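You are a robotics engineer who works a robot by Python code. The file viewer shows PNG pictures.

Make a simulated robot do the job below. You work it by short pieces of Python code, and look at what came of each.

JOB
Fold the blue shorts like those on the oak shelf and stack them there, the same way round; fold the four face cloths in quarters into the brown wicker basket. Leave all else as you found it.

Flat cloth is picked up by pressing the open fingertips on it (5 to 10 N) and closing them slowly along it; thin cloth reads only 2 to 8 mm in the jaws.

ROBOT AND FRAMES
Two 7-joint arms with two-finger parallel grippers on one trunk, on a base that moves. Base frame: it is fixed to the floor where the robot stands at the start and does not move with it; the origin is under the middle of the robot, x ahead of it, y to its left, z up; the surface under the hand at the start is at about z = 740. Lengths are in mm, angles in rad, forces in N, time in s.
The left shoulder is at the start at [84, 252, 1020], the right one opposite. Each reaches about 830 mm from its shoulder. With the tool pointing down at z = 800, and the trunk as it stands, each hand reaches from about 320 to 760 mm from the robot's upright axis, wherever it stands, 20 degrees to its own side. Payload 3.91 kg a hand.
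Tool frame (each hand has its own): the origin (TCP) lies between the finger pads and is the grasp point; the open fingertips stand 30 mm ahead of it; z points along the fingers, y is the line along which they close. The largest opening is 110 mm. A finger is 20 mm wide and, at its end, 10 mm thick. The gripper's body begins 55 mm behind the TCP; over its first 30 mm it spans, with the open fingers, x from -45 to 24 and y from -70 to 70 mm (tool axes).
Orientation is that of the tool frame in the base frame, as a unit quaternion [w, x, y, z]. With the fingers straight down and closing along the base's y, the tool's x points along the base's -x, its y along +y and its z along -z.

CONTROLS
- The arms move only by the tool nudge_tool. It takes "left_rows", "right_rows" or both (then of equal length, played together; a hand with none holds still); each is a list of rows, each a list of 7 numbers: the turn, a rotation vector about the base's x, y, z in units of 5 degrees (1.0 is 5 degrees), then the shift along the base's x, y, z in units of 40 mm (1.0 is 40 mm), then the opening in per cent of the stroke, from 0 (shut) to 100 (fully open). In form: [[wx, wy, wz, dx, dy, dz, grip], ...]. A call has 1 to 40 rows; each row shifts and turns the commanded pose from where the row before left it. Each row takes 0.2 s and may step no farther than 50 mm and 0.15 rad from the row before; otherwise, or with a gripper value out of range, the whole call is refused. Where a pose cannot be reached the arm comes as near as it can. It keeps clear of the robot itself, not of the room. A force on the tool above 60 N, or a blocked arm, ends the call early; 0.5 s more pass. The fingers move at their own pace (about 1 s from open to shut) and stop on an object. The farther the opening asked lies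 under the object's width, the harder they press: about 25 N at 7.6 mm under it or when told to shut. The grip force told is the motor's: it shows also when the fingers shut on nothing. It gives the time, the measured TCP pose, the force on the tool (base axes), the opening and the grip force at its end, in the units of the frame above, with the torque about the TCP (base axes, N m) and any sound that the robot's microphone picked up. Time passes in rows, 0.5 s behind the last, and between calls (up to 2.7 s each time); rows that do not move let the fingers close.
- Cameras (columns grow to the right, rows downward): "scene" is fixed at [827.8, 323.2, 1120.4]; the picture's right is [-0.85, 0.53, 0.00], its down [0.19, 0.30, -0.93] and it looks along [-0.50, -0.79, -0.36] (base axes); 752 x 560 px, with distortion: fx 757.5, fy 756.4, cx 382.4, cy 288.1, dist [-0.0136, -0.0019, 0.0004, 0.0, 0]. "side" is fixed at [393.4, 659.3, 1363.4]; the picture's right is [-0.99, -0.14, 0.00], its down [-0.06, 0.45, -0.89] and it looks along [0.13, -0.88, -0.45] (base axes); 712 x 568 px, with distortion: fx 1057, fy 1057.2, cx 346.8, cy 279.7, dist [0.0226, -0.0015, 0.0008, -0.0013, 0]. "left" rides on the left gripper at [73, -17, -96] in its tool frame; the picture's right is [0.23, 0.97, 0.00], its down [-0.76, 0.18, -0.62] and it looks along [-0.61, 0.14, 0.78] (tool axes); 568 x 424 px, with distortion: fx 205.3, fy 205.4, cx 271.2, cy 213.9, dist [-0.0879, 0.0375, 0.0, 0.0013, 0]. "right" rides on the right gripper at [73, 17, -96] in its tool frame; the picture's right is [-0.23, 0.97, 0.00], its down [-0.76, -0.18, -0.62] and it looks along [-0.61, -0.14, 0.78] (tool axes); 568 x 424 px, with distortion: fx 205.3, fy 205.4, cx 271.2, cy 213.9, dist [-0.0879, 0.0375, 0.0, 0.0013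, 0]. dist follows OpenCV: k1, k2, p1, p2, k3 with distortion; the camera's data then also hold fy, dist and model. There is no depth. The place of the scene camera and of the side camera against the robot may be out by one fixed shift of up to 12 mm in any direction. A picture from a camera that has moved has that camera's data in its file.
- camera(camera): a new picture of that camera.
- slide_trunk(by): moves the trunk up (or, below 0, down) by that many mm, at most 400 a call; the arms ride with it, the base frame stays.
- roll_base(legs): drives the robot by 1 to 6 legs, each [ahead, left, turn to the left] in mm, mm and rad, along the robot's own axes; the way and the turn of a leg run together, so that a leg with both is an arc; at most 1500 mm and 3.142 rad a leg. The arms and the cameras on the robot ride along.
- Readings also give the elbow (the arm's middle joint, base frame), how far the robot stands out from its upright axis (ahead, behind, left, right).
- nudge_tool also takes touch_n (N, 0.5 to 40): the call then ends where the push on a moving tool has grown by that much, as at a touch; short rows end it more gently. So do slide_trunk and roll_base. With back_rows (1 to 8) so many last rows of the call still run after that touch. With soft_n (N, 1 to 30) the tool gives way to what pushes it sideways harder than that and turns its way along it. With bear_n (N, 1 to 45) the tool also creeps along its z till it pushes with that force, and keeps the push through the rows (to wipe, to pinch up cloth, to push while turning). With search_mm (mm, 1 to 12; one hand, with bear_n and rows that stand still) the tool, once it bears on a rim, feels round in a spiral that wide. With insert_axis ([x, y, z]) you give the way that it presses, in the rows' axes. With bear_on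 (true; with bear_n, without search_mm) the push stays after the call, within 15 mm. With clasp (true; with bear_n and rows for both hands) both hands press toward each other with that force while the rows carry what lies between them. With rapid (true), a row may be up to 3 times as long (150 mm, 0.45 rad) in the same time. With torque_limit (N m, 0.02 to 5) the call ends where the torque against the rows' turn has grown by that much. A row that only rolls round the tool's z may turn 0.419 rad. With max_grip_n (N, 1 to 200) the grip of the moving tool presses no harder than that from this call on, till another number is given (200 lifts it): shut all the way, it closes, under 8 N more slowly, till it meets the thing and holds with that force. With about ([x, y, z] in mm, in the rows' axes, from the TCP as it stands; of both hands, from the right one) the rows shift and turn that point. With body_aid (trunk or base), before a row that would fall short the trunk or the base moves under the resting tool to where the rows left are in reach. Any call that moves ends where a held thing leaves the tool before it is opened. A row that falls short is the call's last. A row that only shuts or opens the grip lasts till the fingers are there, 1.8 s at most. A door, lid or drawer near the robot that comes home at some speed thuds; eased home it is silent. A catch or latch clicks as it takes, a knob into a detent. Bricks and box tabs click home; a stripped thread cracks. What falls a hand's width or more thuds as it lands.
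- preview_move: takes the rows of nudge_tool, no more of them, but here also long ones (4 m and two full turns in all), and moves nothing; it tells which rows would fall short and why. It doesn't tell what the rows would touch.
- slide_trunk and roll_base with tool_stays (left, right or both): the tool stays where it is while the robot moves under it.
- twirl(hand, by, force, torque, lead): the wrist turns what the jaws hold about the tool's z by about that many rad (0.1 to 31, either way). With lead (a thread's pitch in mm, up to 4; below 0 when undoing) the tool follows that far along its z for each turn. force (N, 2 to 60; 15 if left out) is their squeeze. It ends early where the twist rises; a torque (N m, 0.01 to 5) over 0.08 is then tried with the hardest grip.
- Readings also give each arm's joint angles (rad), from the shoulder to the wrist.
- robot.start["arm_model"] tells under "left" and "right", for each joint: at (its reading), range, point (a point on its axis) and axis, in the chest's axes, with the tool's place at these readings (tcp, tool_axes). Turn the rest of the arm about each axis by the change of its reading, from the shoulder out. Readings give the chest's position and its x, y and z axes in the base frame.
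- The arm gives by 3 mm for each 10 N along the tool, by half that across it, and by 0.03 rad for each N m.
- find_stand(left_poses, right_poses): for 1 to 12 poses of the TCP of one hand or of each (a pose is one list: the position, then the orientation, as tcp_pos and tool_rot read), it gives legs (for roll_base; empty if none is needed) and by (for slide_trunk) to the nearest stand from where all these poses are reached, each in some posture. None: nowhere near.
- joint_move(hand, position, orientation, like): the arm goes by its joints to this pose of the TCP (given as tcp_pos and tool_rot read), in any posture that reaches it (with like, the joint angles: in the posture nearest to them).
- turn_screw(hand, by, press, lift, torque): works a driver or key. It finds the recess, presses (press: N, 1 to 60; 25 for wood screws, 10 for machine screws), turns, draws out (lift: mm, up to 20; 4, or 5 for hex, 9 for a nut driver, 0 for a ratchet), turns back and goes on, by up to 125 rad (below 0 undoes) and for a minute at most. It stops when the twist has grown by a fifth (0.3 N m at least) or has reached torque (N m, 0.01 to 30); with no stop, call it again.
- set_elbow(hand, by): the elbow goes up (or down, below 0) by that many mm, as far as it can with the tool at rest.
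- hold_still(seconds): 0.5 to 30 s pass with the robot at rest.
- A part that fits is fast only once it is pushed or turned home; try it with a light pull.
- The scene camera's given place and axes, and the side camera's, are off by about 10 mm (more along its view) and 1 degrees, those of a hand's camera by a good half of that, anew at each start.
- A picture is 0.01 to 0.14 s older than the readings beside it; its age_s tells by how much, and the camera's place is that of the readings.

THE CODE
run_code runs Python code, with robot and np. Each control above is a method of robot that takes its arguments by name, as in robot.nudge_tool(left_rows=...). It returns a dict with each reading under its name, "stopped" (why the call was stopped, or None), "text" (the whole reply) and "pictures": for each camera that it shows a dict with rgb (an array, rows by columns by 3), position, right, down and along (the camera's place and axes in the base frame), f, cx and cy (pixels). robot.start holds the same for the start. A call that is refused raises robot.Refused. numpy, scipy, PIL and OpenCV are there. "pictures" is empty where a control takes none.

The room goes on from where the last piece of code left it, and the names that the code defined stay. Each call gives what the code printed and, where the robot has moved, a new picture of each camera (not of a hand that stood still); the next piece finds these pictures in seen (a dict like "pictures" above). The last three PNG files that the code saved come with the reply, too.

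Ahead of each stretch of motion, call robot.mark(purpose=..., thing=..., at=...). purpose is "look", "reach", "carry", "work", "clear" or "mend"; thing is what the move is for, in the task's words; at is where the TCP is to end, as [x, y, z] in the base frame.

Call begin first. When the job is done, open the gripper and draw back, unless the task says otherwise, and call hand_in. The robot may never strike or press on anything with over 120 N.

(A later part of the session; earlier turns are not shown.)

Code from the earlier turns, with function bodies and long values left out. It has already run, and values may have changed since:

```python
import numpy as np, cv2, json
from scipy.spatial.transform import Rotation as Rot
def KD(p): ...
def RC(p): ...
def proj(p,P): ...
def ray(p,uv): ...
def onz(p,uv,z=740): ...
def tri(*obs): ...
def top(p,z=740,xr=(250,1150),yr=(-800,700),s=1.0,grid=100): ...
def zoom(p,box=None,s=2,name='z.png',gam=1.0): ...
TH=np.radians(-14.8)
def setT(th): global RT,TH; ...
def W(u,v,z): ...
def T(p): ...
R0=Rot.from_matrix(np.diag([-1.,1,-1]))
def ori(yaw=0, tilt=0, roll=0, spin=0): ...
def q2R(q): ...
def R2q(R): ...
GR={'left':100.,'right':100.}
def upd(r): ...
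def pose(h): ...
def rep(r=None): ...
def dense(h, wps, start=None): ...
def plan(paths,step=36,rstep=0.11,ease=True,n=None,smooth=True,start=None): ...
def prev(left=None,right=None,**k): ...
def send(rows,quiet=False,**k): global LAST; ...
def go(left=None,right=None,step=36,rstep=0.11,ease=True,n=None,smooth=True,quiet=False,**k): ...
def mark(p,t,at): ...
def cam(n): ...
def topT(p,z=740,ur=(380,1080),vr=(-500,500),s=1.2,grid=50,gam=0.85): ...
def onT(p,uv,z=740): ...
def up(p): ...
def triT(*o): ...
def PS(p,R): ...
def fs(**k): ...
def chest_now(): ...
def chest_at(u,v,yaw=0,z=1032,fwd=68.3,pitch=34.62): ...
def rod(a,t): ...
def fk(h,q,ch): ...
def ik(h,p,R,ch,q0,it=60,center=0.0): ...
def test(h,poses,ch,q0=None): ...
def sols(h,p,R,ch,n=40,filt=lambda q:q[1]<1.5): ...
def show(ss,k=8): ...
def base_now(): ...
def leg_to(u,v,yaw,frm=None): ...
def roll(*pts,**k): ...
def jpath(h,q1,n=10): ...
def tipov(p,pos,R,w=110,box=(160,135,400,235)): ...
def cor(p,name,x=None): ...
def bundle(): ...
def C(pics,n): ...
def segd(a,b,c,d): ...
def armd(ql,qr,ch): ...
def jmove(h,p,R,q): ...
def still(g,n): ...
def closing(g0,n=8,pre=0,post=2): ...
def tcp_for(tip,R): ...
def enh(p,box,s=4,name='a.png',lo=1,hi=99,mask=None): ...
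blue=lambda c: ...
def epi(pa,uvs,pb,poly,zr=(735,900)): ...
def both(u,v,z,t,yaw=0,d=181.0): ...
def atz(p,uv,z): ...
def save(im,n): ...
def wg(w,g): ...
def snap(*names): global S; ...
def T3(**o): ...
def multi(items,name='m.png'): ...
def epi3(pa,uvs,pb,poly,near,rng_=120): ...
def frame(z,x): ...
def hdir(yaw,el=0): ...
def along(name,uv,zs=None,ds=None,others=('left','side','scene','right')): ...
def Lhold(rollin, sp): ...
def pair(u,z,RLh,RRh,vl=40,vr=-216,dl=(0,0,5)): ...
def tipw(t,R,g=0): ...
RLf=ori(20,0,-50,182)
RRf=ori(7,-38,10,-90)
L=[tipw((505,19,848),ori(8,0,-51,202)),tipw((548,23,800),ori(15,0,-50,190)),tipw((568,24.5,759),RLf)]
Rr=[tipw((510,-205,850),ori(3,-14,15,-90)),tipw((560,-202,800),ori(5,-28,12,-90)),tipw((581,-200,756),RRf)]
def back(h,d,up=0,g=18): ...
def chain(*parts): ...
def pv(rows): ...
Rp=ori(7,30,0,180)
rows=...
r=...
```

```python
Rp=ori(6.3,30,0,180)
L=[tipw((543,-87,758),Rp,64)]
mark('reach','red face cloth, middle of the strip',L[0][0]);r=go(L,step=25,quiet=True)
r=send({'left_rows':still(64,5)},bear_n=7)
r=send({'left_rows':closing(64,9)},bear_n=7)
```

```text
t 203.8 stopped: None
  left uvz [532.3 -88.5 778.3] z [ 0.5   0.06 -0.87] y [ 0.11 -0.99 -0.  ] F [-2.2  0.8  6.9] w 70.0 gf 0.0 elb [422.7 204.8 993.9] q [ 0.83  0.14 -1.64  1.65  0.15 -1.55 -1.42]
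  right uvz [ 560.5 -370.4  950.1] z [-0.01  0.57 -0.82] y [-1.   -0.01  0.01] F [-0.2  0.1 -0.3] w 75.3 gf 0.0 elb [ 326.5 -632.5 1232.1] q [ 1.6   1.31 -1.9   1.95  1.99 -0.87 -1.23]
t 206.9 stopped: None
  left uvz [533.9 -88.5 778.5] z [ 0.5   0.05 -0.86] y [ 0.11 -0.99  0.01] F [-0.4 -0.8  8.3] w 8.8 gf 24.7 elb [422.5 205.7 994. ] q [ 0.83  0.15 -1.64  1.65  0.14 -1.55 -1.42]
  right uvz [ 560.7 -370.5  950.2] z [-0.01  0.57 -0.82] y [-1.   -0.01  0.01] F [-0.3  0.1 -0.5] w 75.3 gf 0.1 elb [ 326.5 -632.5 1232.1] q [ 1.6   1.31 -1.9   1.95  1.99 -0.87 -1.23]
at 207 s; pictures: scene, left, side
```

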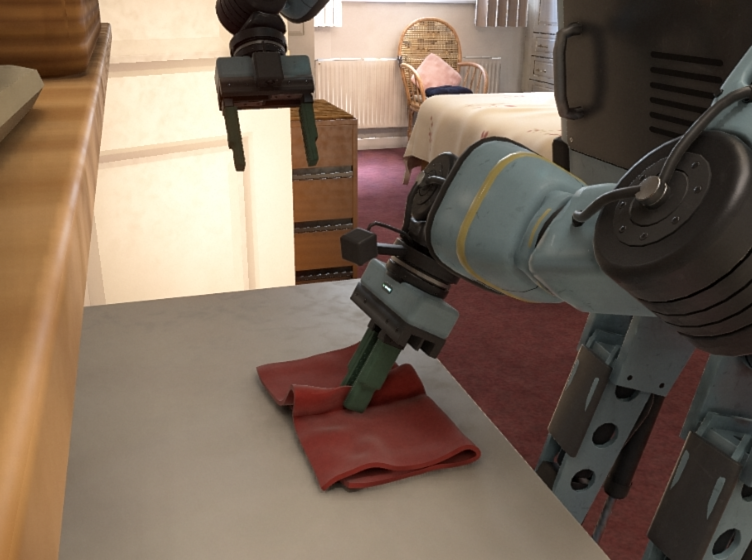

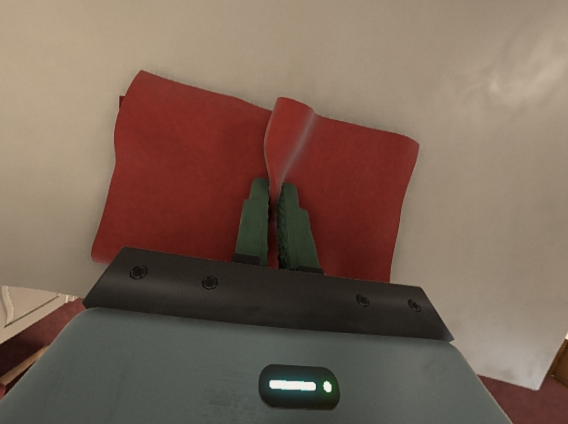

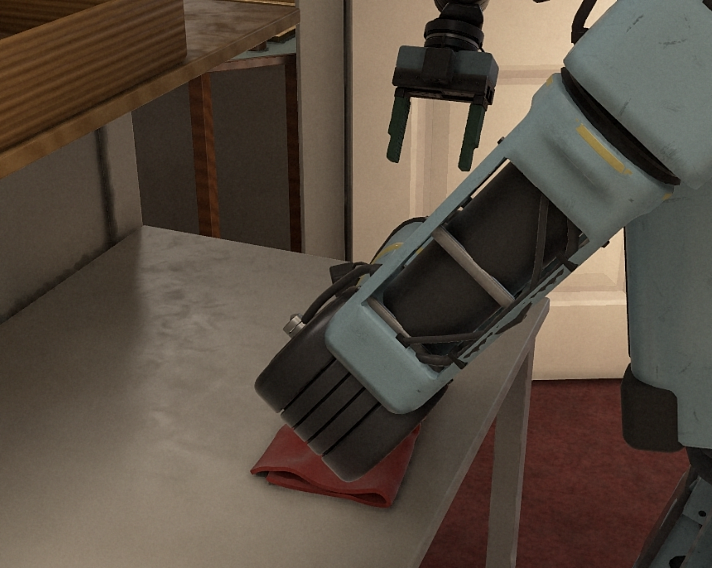

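```python
L=[(W(538,-88,870),ori(6,30,0,180),0),(W(580,-75,1010),ori(2,30,-6,180),0)]
L2=[(W(620,-60,1200),ori(0,36,-12,180),0),(W(700,-60,1325),ori(0,42,-20,180),0),(W(830,-60,1320),ori(0,38,-25,180),0),(W(850,-75,1230),ori(0,32,-25,180),0),(W(850,5,1140),ori(0,30,-30,180),0)]
r=prev(L+L2);test('left',[w[:2] for w in L+L2],chest_now())
mark('work','red face cloth, fold in quarters',L[-1][0]);r=go(L,step=25)
snap();multi([('scene',(220,20,450,330),2.6,0.6),('side',(220,100,480,400),2.6,0.6),('right',(200,130,380,270),3.4,0.55)])
```

```text
27 rows: every row is in reach
left [538. -88. 870.] err 0.0 0.0 q [ 0.92  0.16 -1.54  1.88  0.26 -1.77 -1.47] elbow [ 448.  210. 1017.] wrist [ 443.  -98. 1035.]
left [ 580.  -75. 1010.] err 0.0 0.0 q [ 1.11  0.23 -1.29  2.09  0.53 -1.86 -1.64] elbow [ 491.  234. 1074.] wrist [ 485.  -58. 1174.]
left [ 620.  -60. 1200.] err 0.0 0.0 q [ 1.53  0.27 -1.07  2.09  0.94 -1.87 -1.7 ] elbow [ 539.  251. 1207.] wrist [ 511.  -20. 1350.]
left [ 700.  -60. 1325.] err 0.0 0.0 q [ 1.71  0.25 -0.91  1.75  1.02 -1.7  -2.01] elbow [ 543.  246. 1269.] wrist [ 580.    5. 1458.]
left [ 830.  -60. 1320.] err 0.0 0.0 q [ 1.75  0.13 -0.89  1.14  1.08 -1.44 -2.43] elbow [ 547.  205. 1283.] wrist [ 724.   20. 1456.]
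left [ 850.  -75. 1230.] err 0.0 0.0 q [ 1.63  0.08 -0.93  1.04  1.07 -1.36 -2.46] elbow [ 549.  189. 1244.] wrist [ 759.    5. 1376.]
left [ 850.    5. 1140.] err 0.0 0.0 q [ 1.4   0.3  -0.87  1.21  1.15 -1.27 -2.59] elbow [ 529.  263. 1173.] wrist [ 768.  100. 1283.]
t 209.6 stopped: None
  left uvz [ 579.8  -73.7 1006.8] z [ 0.5  -0.08 -0.86] y [-0.02 -1.    0.08] F [-0.4 -0.9 -0.9] w 8.0 gf 24.0 elb [ 491.5  234.3 1074.9] q [ 1.12  0.23 -1.3   2.09  0.54 -1.86 -1.63]
  right uvz [ 561.  -370.5  950.2] z [-0.01  0.57 -0.82] y [-1.   -0.01  0.01] F [-0.3  0.  -0.2] w 75.3 gf 0.0 elb [ 326.5 -632.5 1232.1] q [ 1.6   1.31 -1.9   1.95  1.99 -0.87 -1.23]
at 210 s; pictures: scene, left, side, m_62.png
```

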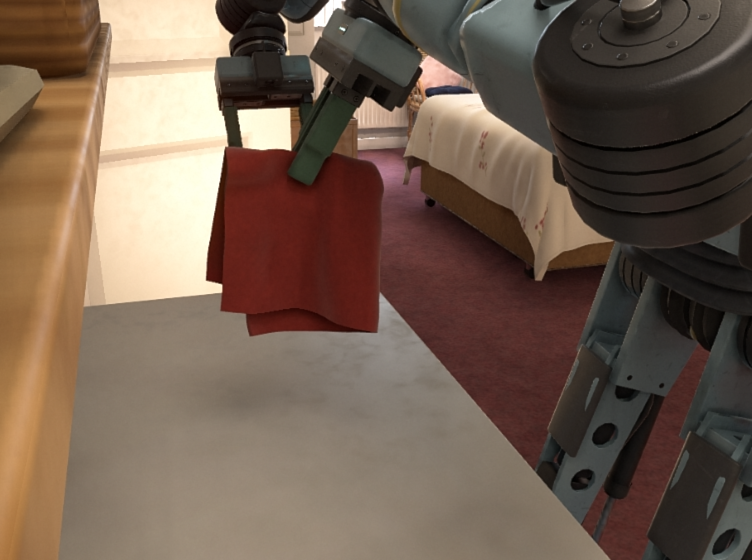

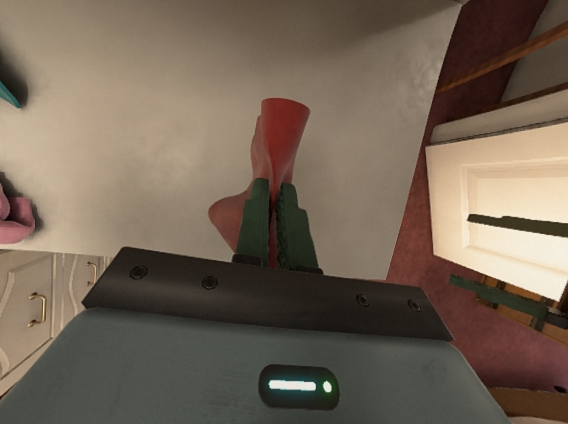

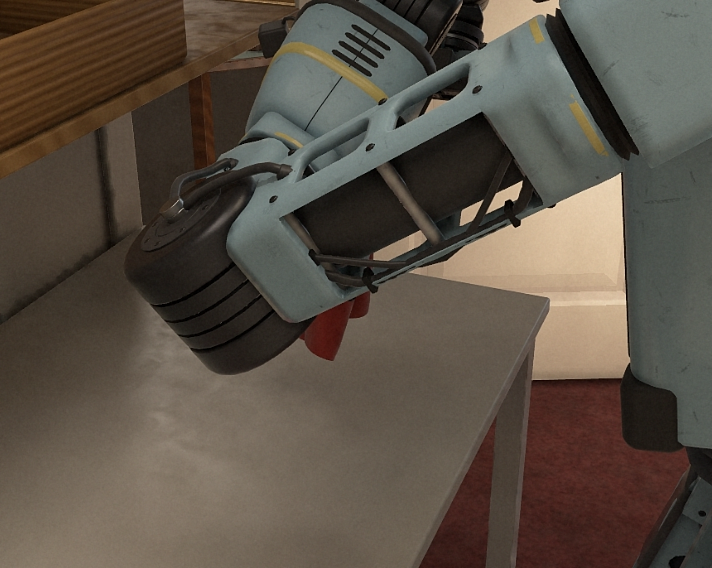

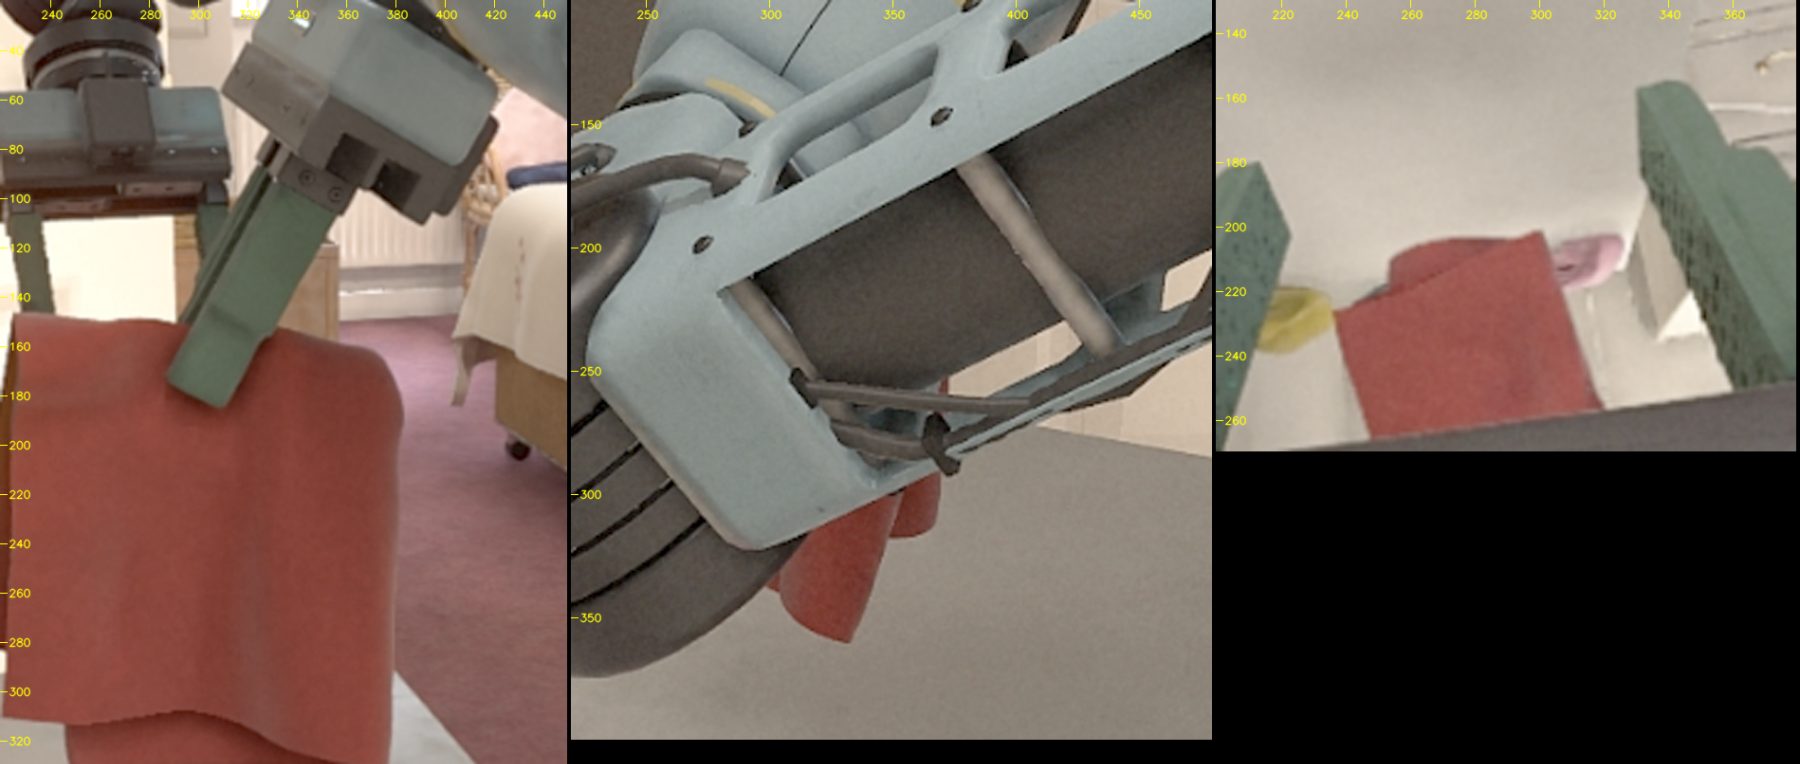

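```python
T3(scene=(378,332),side=(332,360));T3(side=(367,315),right=(300,202));T3(scene=(207,281),right=(238,226));T3(scene=(222,310),left=(259,116));T3(scene=(226,148),left=(285,99))
```

```text
[539.3 -26.  853.1] [0.5, 0.5]
[ 542.  -115.4  855.3] [1.9, 1.9]
[ 668.6 -109.7  880.7] [0.8, 0.8]
[669.  -65.9 873.5] [7.2, 7.2]
[ 649.9  -69.  1003.8] [0.6, 0.6]
at 210 s; pictures: none, as the robot has not moved
```

```python
def ori2(tilt,roll,spin=180,yaw=0):
    return Rot.from_euler('z',TH+np.radians(yaw))*Rot.from_euler('x',np.radians(roll))*Rot.from_euler('y',-np.radians(tilt))*R0*Rot.from_euler('z',np.radians(spin))
L=[tipw((615,-60,1170),ori2(35,-8)),tipw((680,-50,1305),ori2(40,-12)),tipw((790,-45,1320),ori2(36,-15)),tipw((855,-48,1290),ori2(28,-18)),tipw((860,-60,1250),ori2(26,-25)),tipw((860,-98,1228),ori2(25,-35))]
L2=[tipw((860,-50,1190),ori2(25,-35)),tipw((860,25,1116),ori2(27,-33))]
r=prev(L+L2);test('left',[w[:2] for w in L+L2],chest_now())
if 'fall short' not in r['text']:
    mark('carry','red face cloth, into the basket',L[-1][0]);r=go(L,step=26)
```

```text
23 rows: every row is in reach
left [ 597.8  -56.6 1194.3] err 0.0 0.0 q [ 1.68  0.29 -1.23  2.13  1.07 -1.86 -1.44] elbow [ 542.  254. 1253.] wrist [ 489.  -35. 1348.]
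left [ 660.7  -45.2 1327.5] err 0.0 0.0 q [ 1.88  0.29 -1.07  1.83  1.15 -1.83 -1.68] elbow [ 535.  255. 1320.] wrist [ 538.  -15. 1470.]
left [ 772.4  -38.7 1343.4] err 0.1 0.0 q [ 1.89  0.21 -1.06  1.35  1.14 -1.64 -2.02] elbow [ 538.  231. 1326.] wrist [6.600e+02 1.000e+00 1.492e+03]
left [ 840.9  -39.8 1315.2] err 0.0 0.0 q [ 1.9   0.07 -1.05  0.87  1.21 -1.53 -2.31] elbow [ 541.  183. 1328.] wrist [ 752.   12. 1475.]
left [ 846.8  -48.6 1274.4] err 0.1 0.0 q [ 1.79  0.11 -1.02  0.94  1.23 -1.44 -2.27] elbow [ 547.  196. 1293.] wrist [ 763.   24. 1429.]
left [ 847.3  -82.4 1250.3] err 0.0 0.0 q [ 1.69  0.09 -0.97  0.98  1.26 -1.31 -2.21] elbow [ 549.  193. 1262.] wrist [ 767.   16. 1391.]
left [ 847.3  -34.4 1212.3] err 0.0 0.0 q [ 1.59  0.23 -0.96  1.12  1.26 -1.29 -2.23] elbow [ 544.  238. 1230.] wrist [ 767.   64. 1353.]
left [ 846.4   39.6 1138.4] err 0.0 0.0 q [ 1.43  0.42 -0.96  1.29  1.24 -1.22 -2.3 ] elbow [ 520.  299. 1182.] wrist [ 760.  132. 1280.]
t 215.8 stopped: None
  left uvz [ 847.3  -83.5 1249.1] z [ 0.43 -0.52 -0.74] y [ 0.   -0.82  0.57] F [ 0.1 -0.7 -0.6] w 7.6 gf 23.2 elb [ 548.4  202.8 1276.9] q [ 1.74  0.13 -1.1   0.99  1.37 -1.24 -2.19]
  right uvz [ 560.9 -370.8  950.2] z [-0.01  0.57 -0.82] y [-1.   -0.01  0.01] F [-0.4 -0.  -0.1] w 75.3 gf 0.1 elb [ 326.5 -632.5 1232.1] q [ 1.6   1.32 -1.9   1.95  1.99 -0.87 -1.23]
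at 216 s; pictures: scene, left, side
```

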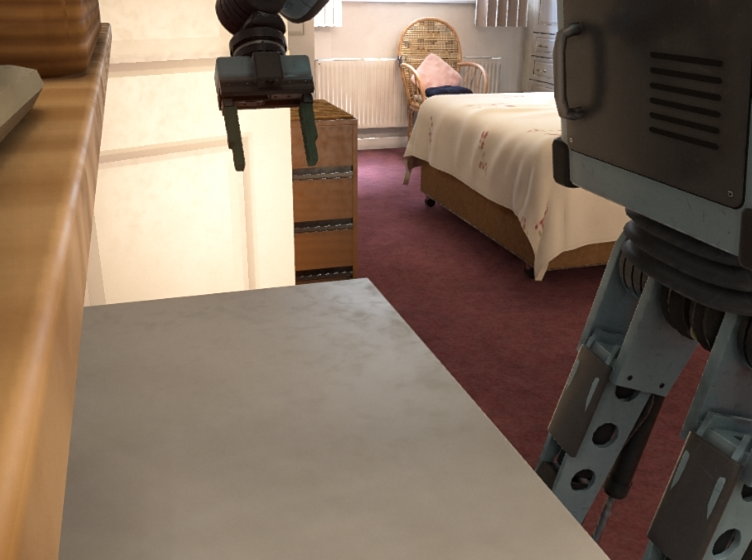

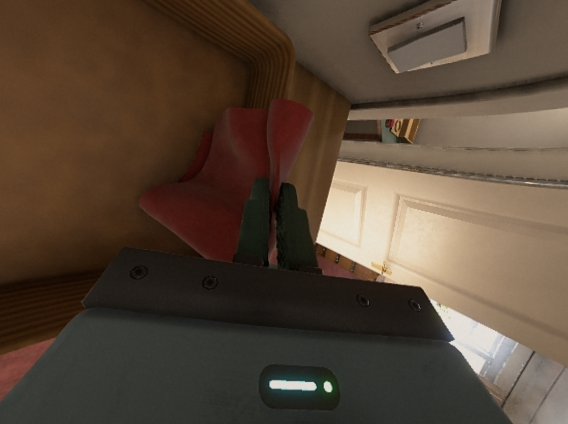

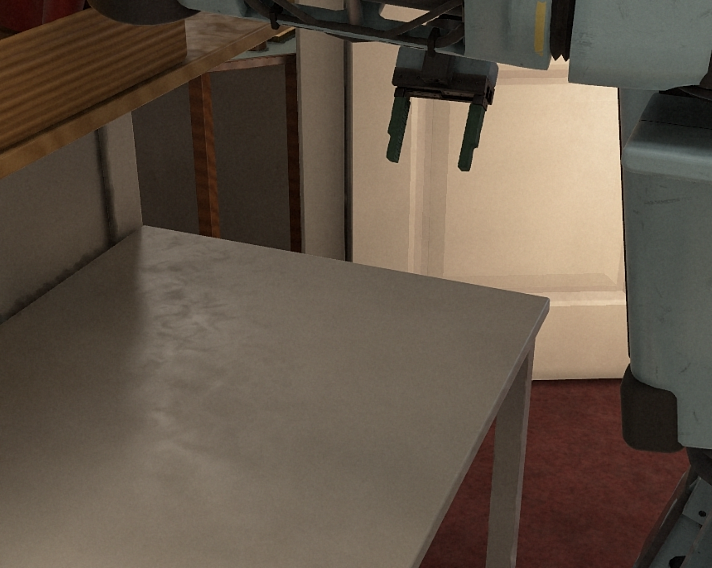

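```python
snap('left');print(onT(S['left'],[(140,202),(205,133),(228,110)],1103))
L=[tipw((860,-78,1212),ori2(25,-35)),tipw((860,-35,1195),ori2(25,-36)),tipw((860,8,1160),ori2(26,-36)),tipw((860,35,1120),ori2(27,-35))]
r=prev(L)
if 'fall short' not in r['text']:
    mark('carry','red face cloth, into the basket',L[-1][0]);r=go(L,step=14)
    snap('left');zoom(S['left'],(100,0,450,280),3.5,'a.png',0.55);save(topT(S['left'],1105,(720,1020),(-160,200),2,50,0.55),'t.png')
```

```text
[[ 818.3  -33.7 1103. ]
 [ 900.4  -92.8 1103. ]
 [ 932.5 -116.2 1103. ]]
6 rows: every row is in reach
t 219.7 stopped: None
  left uvz [ 846.2   51.2 1141.8] z [ 0.45 -0.52 -0.73] y [-0.01 -0.82  0.58] F [ 0.3 -1.5 -0.1] w 7.7 gf 23.5 elb [ 515.6  319.3 1198.8] q [ 1.49  0.49 -1.08  1.29  1.38 -1.12 -2.31]
  right uvz [ 560.8 -370.4  950.3] z [-0.01  0.57 -0.82] y [-1.   -0.01  0.01] F [-0.   0.1 -0.1] w 75.3 gf 0.0 elb [ 326.5 -632.5 1232.1] q [ 1.6   1.31 -1.9   1.95  1.99 -0.87 -1.23]
at 220 s; pictures: scene, left, side, a_63.png, t_64.png
```

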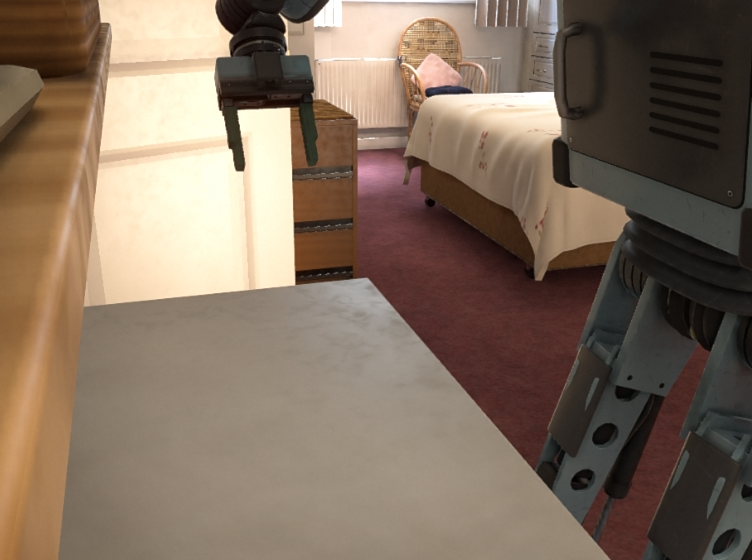

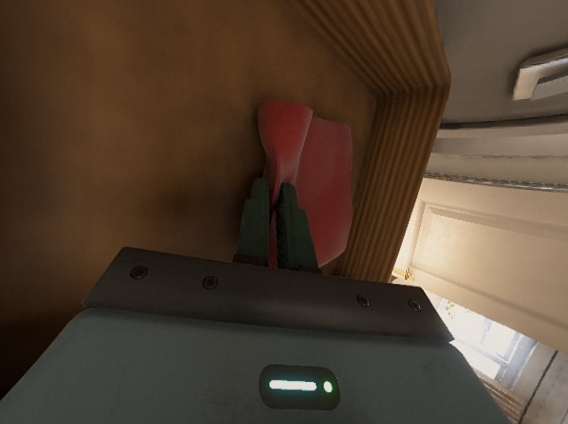

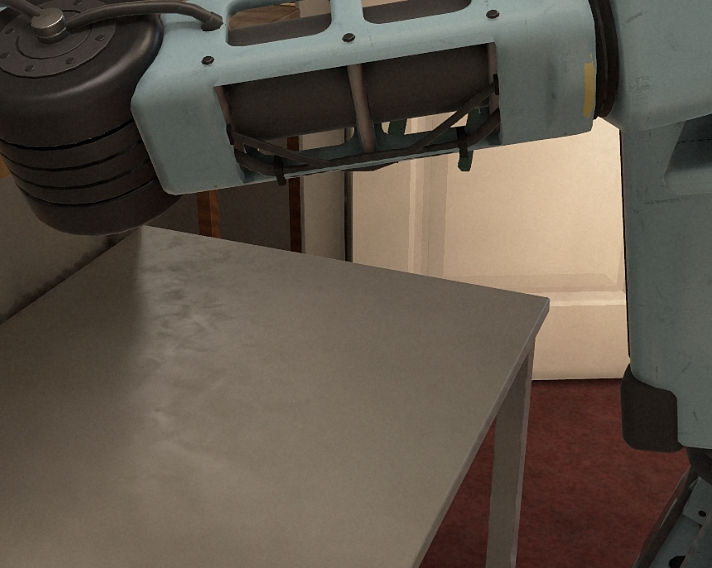

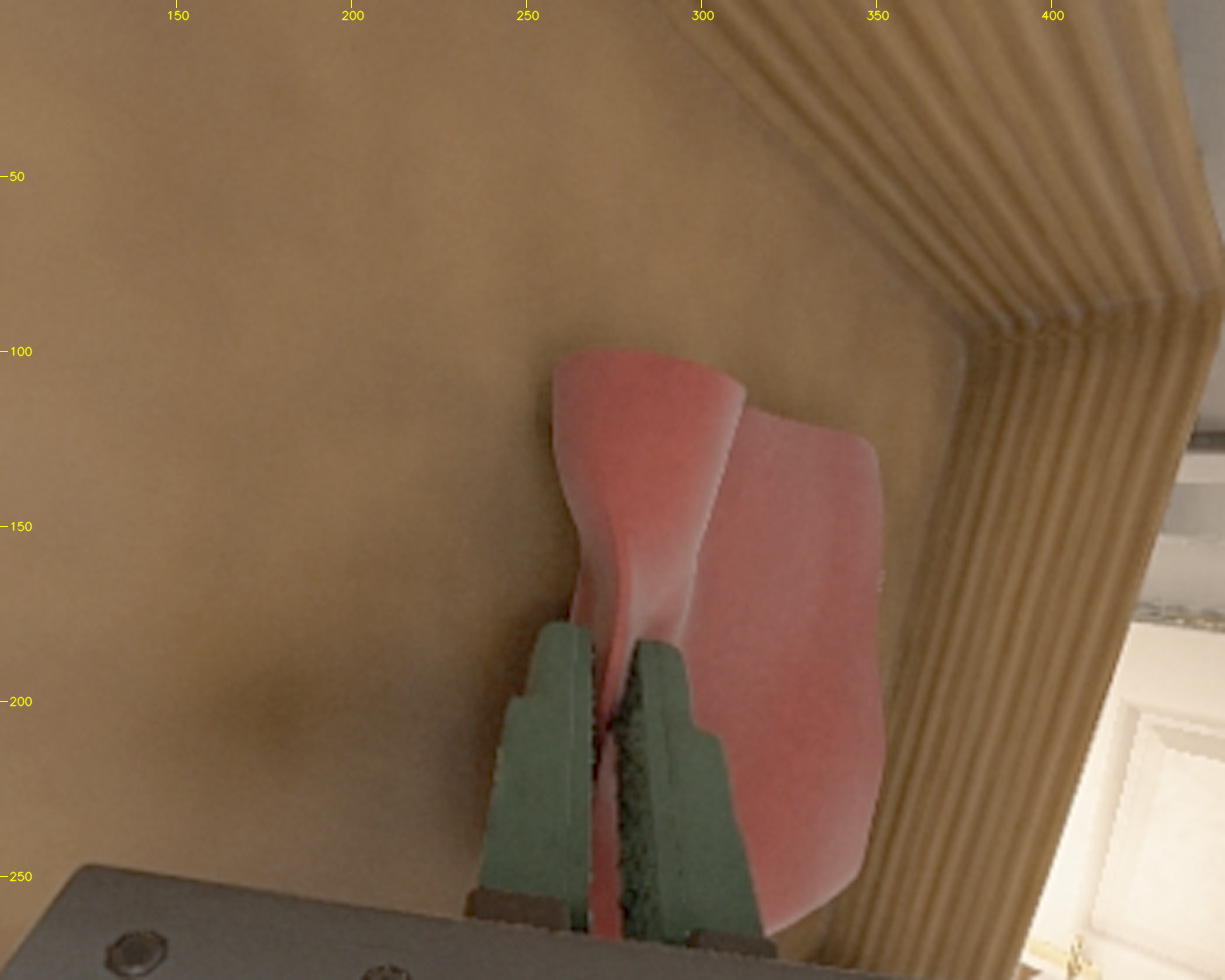

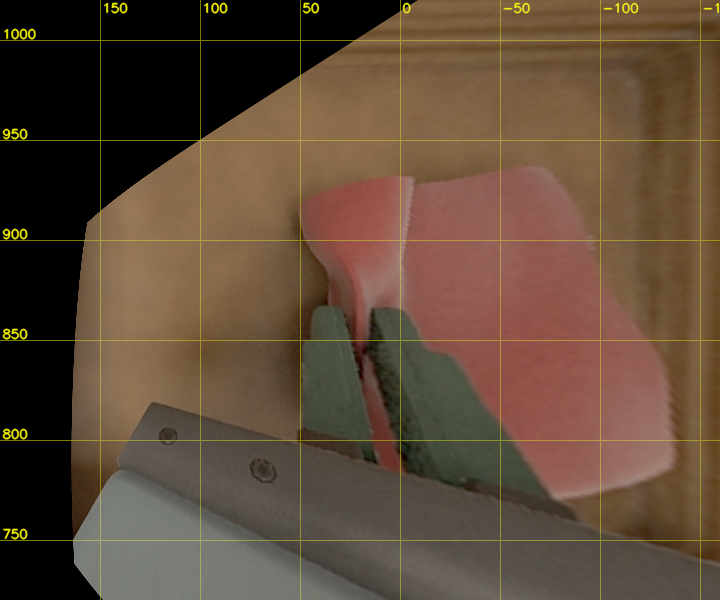

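```python
L=[tipw((862,80,1130),ori2(24,-20)),tipw((864,126,1121),ori2(22,-13))]
r=prev(L)
if 'fall short' not in r['text']:
    mark('carry','red face cloth, into the basket',L[-1][0]);r=go(L,step=14,touch_n=6)
    snap('left');zoom(S['left'],(100,0,450,280),3.5,'a.png',0.55)
```

```text
5 rows: every row is in reach
t 223.6 stopped: None
  left uvz [ 853.1  132.8 1148.4] z [ 0.38 -0.2  -0.9 ] y [ 0.   -0.98  0.22] F [-0.3 -1.  -0.4] w 7.4 gf 22.9 elb [ 521.   318.6 1246. ] q [ 1.65  0.49 -1.22  1.14  1.33 -1.4  -2.48]
  right uvz [ 560.9 -370.4  950. ] z [-0.01  0.57 -0.82] y [-1.   -0.01  0.01] F [-0.2 -0.5  0.1] w 75.3 gf 0.1 elb [ 326.5 -632.5 1232.1] q [ 1.6   1.31 -1.9   1.95  1.99 -0.87 -1.23]
at 224 s; pictures: scene, left, side, a_65.png
```

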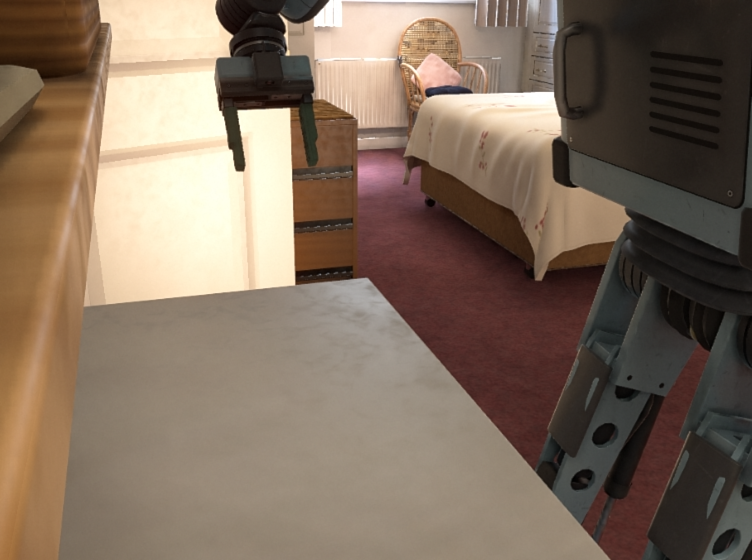

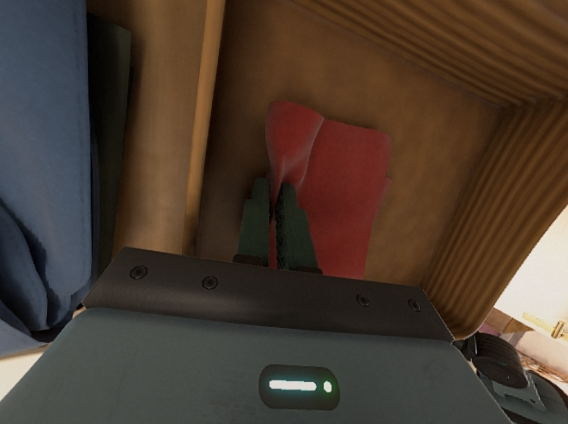

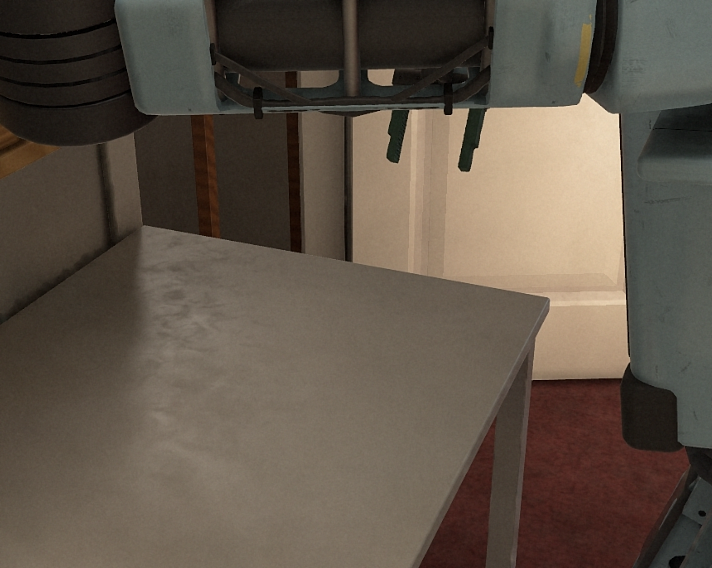

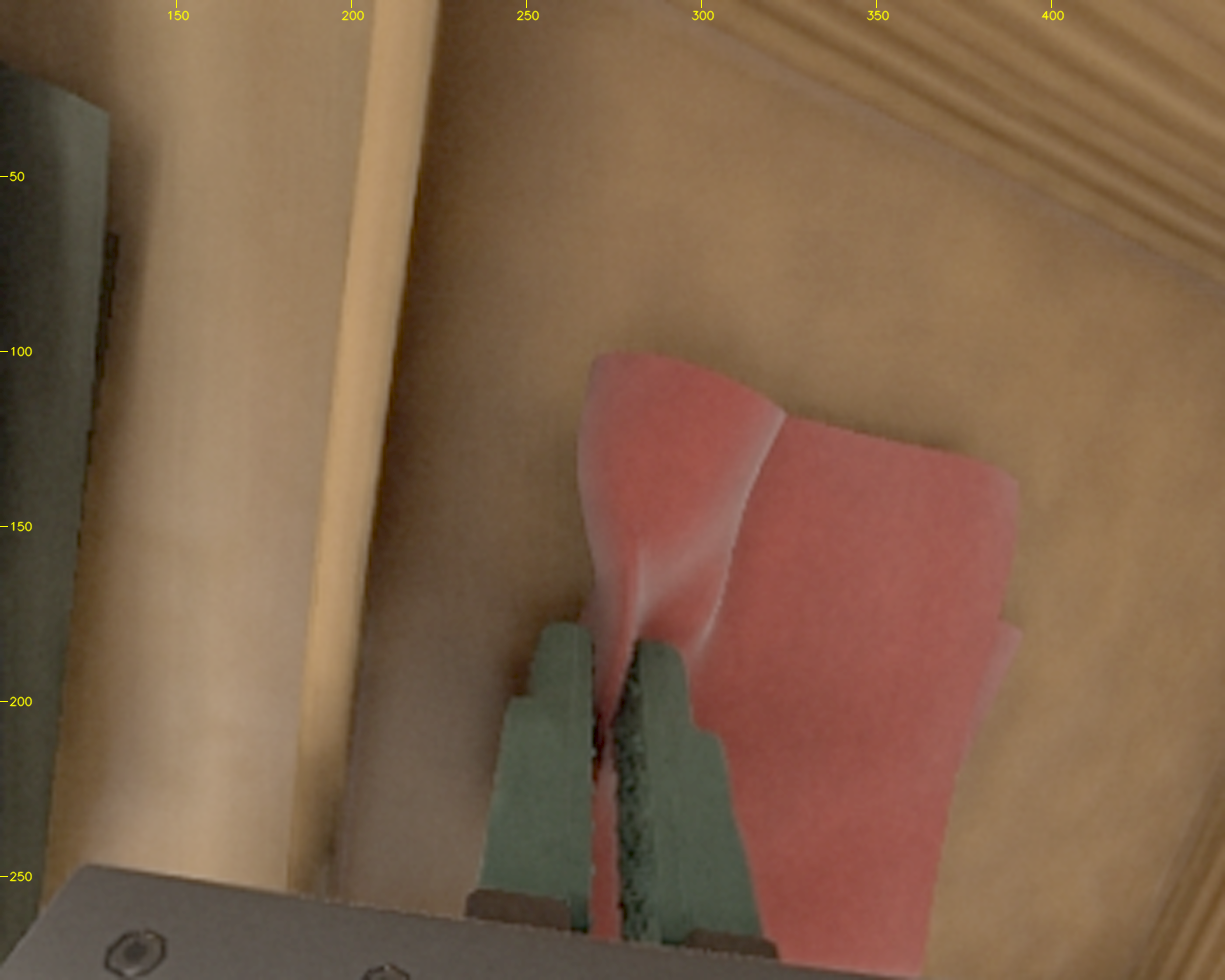

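```python
snap()
multi([('left',None,1.6,0.8),('right',None,1.2,0.8)],'m.png')
multi([('scene',None,1.2,0.8),('side',None,1.2,0.8)],'m2.png')
for h in('left','right'):
    p,R=pose(h);print(h,T(p),T(p+R.apply([0,0,30])),(R.as_matrix().T@RT).round(2))
print(GR)
```

```text
left [ 853.1  132.8 1148.4] [ 864.4  126.8 1121.3] [[ 0.93  0.08  0.37]
 [ 0.   -0.98  0.22]
 [ 0.38 -0.2  -0.9 ]]
right [ 560.9 -370.4  950. ] [ 560.6 -353.3  925.4] [[-0.   -0.82 -0.57]
 [-1.   -0.01  0.01]
 [-0.01  0.57 -0.82]]
{'left': 0.0, 'right': 70.0}
at 224 s; pictures: m_66.png, m2_67.png
```

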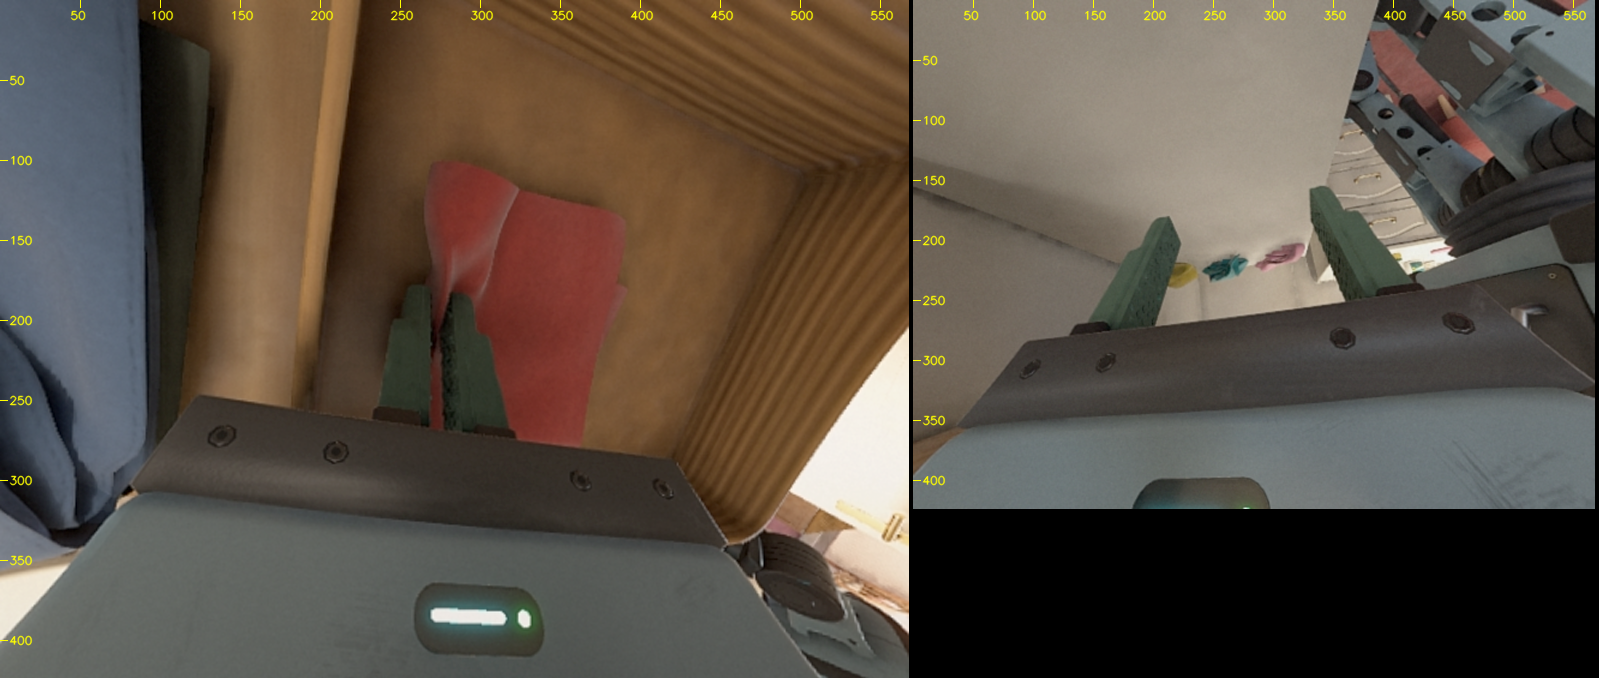

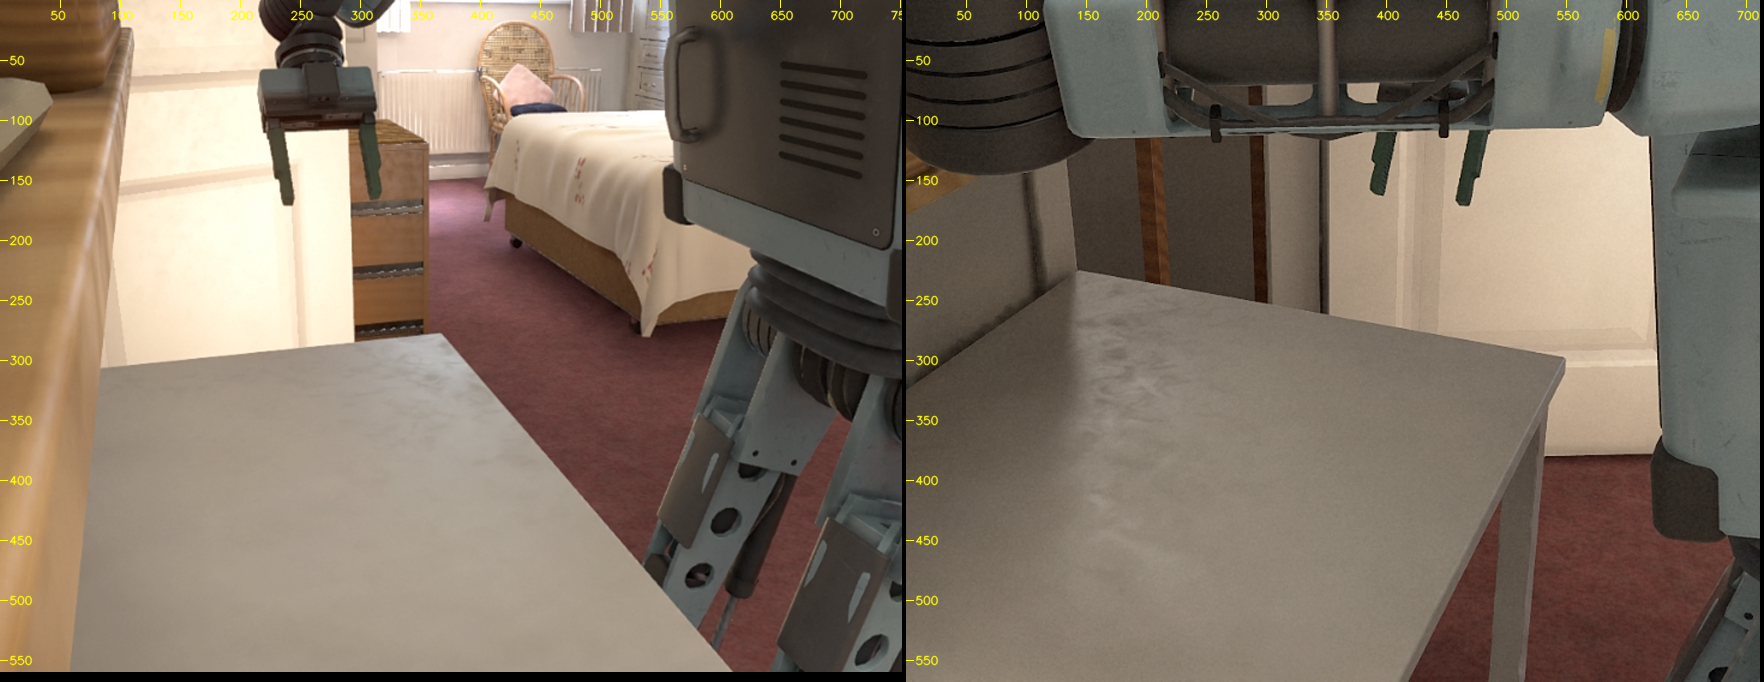

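```python
p,R=pose('left')
R2=ori2(22,-8);R3=ori2(25,0)
L=[tipw((864,128,1121),R,20),tipw((862,140,1128),R2,22),tipw((850,130,1165),R2,24),tipw((815,100,1225),R3,30)]
mark('clear','red face cloth',L[-1][0])
rows=chain(([(p,R,20)],None,dict(n=2,ease=False)),(L[1:2],None,dict(n=3,ease=False)),(L[2:],None,dict(step=30)))
if pv(rows): send(rows,touch_n=None) if False else send(rows)
snap('left');multi([('left',None,2,0.8)])
save(topT(S['left'],1100,(700,1020),(-160,220),3,50),'t.png')
```

```text
10 rows: every row is in reach
t 226.3 stopped: None
  left uvz [ 801.8   99.2 1251.8] z [ 0.42 -0.   -0.91] y [-0. -1.  0.] F [ 0.1 -0.2 -0.6] w 33.1 gf 0.0 elb [ 523.   303.8 1306. ] q [ 1.85  0.44 -1.25  1.33  1.26 -1.68 -2.32]
  right uvz [ 560.9 -370.6  949.9] z [-0.01  0.57 -0.82] y [-1.   -0.01  0.01] F [-0.3  0.  -0.2] w 75.3 gf 0.1 elb [ 326.5 -632.5 1232.1] q [ 1.6   1.31 -1.9   1.95  1.99 -0.87 -1.23]
at 226 s; pictures: scene, left, side, m_68.png, t_69.png
```

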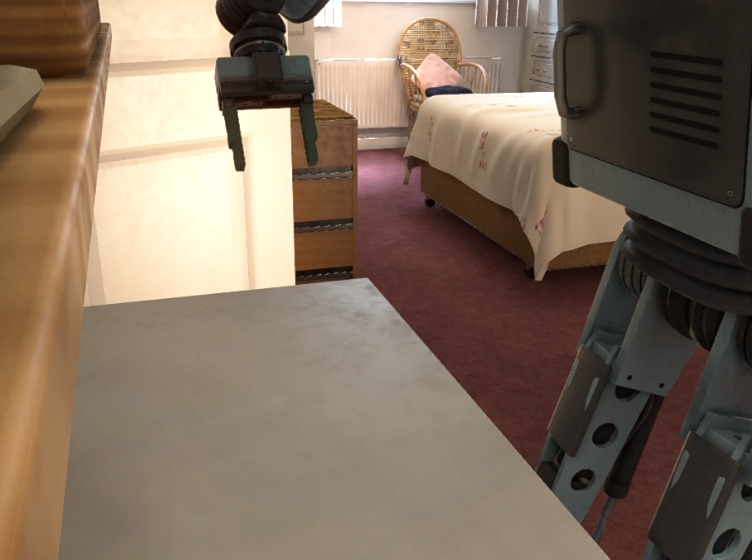

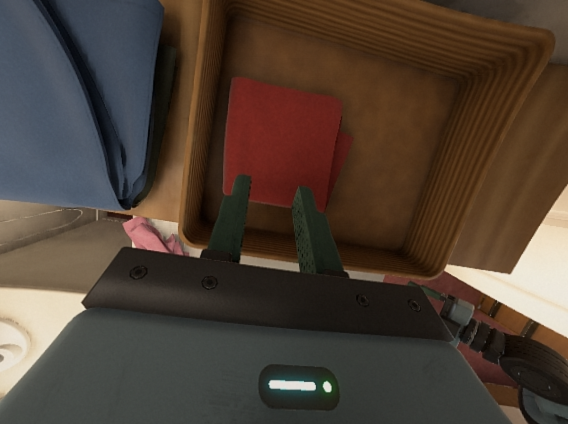

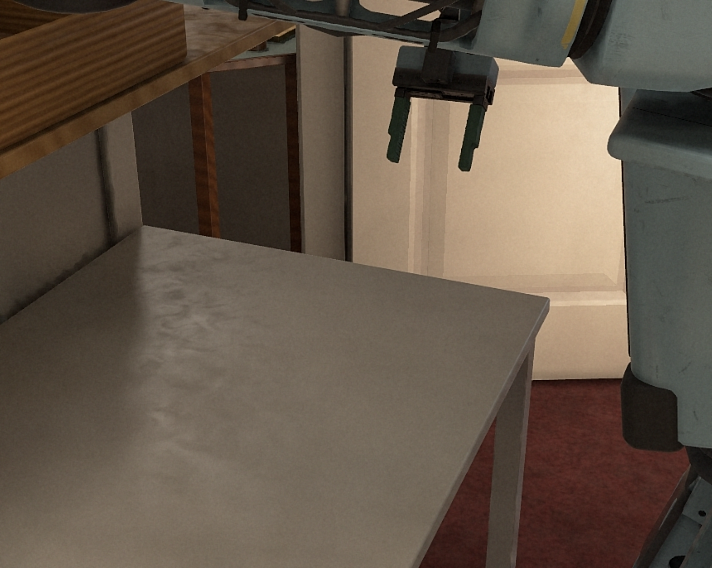

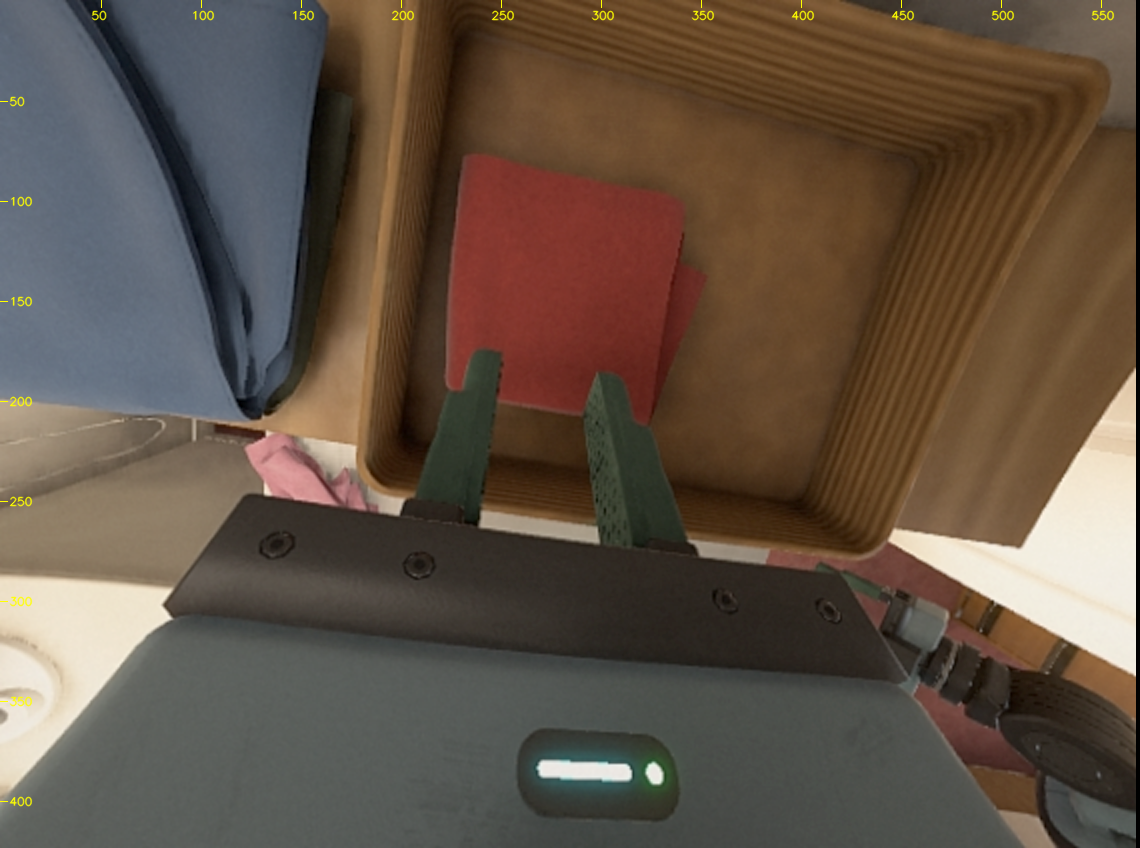

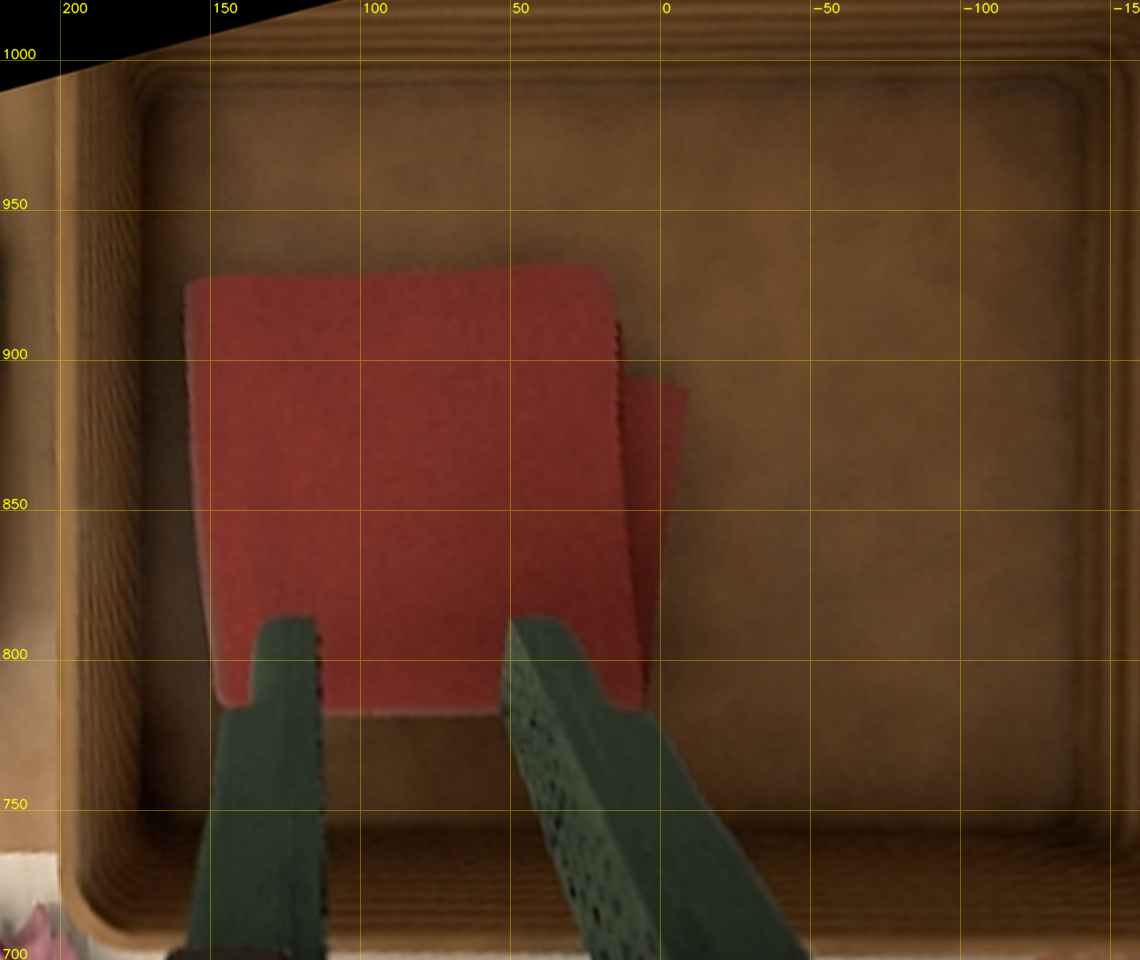

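```python
ims=[cam('left') for _ in range(6)]
p=cor(ims[0],'left');p['rgb']=np.mean([i['rgb'] for i in ims],0).astype(np.uint8)
red_after=p
enh(p,(205,60,370,230),6,'a.png',mask=lambda c:c[...,0]>1.9*c[...,1])
print(onT(p,[(231,78),(340,99),(324,210),(223,193),(352,137),(341,131)],1108))
```

```text
[[ 921.6  157.6 1108. ]
 [ 929.2   23.9 1108. ]
 [ 788.3    9.2 1108. ]
 [ 787.   146.  1108. ]
 [ 888.9   -3.7 1108. ]
 [ 892.8   12.8 1108. ]]
at 226 s; pictures: a_70.png
```

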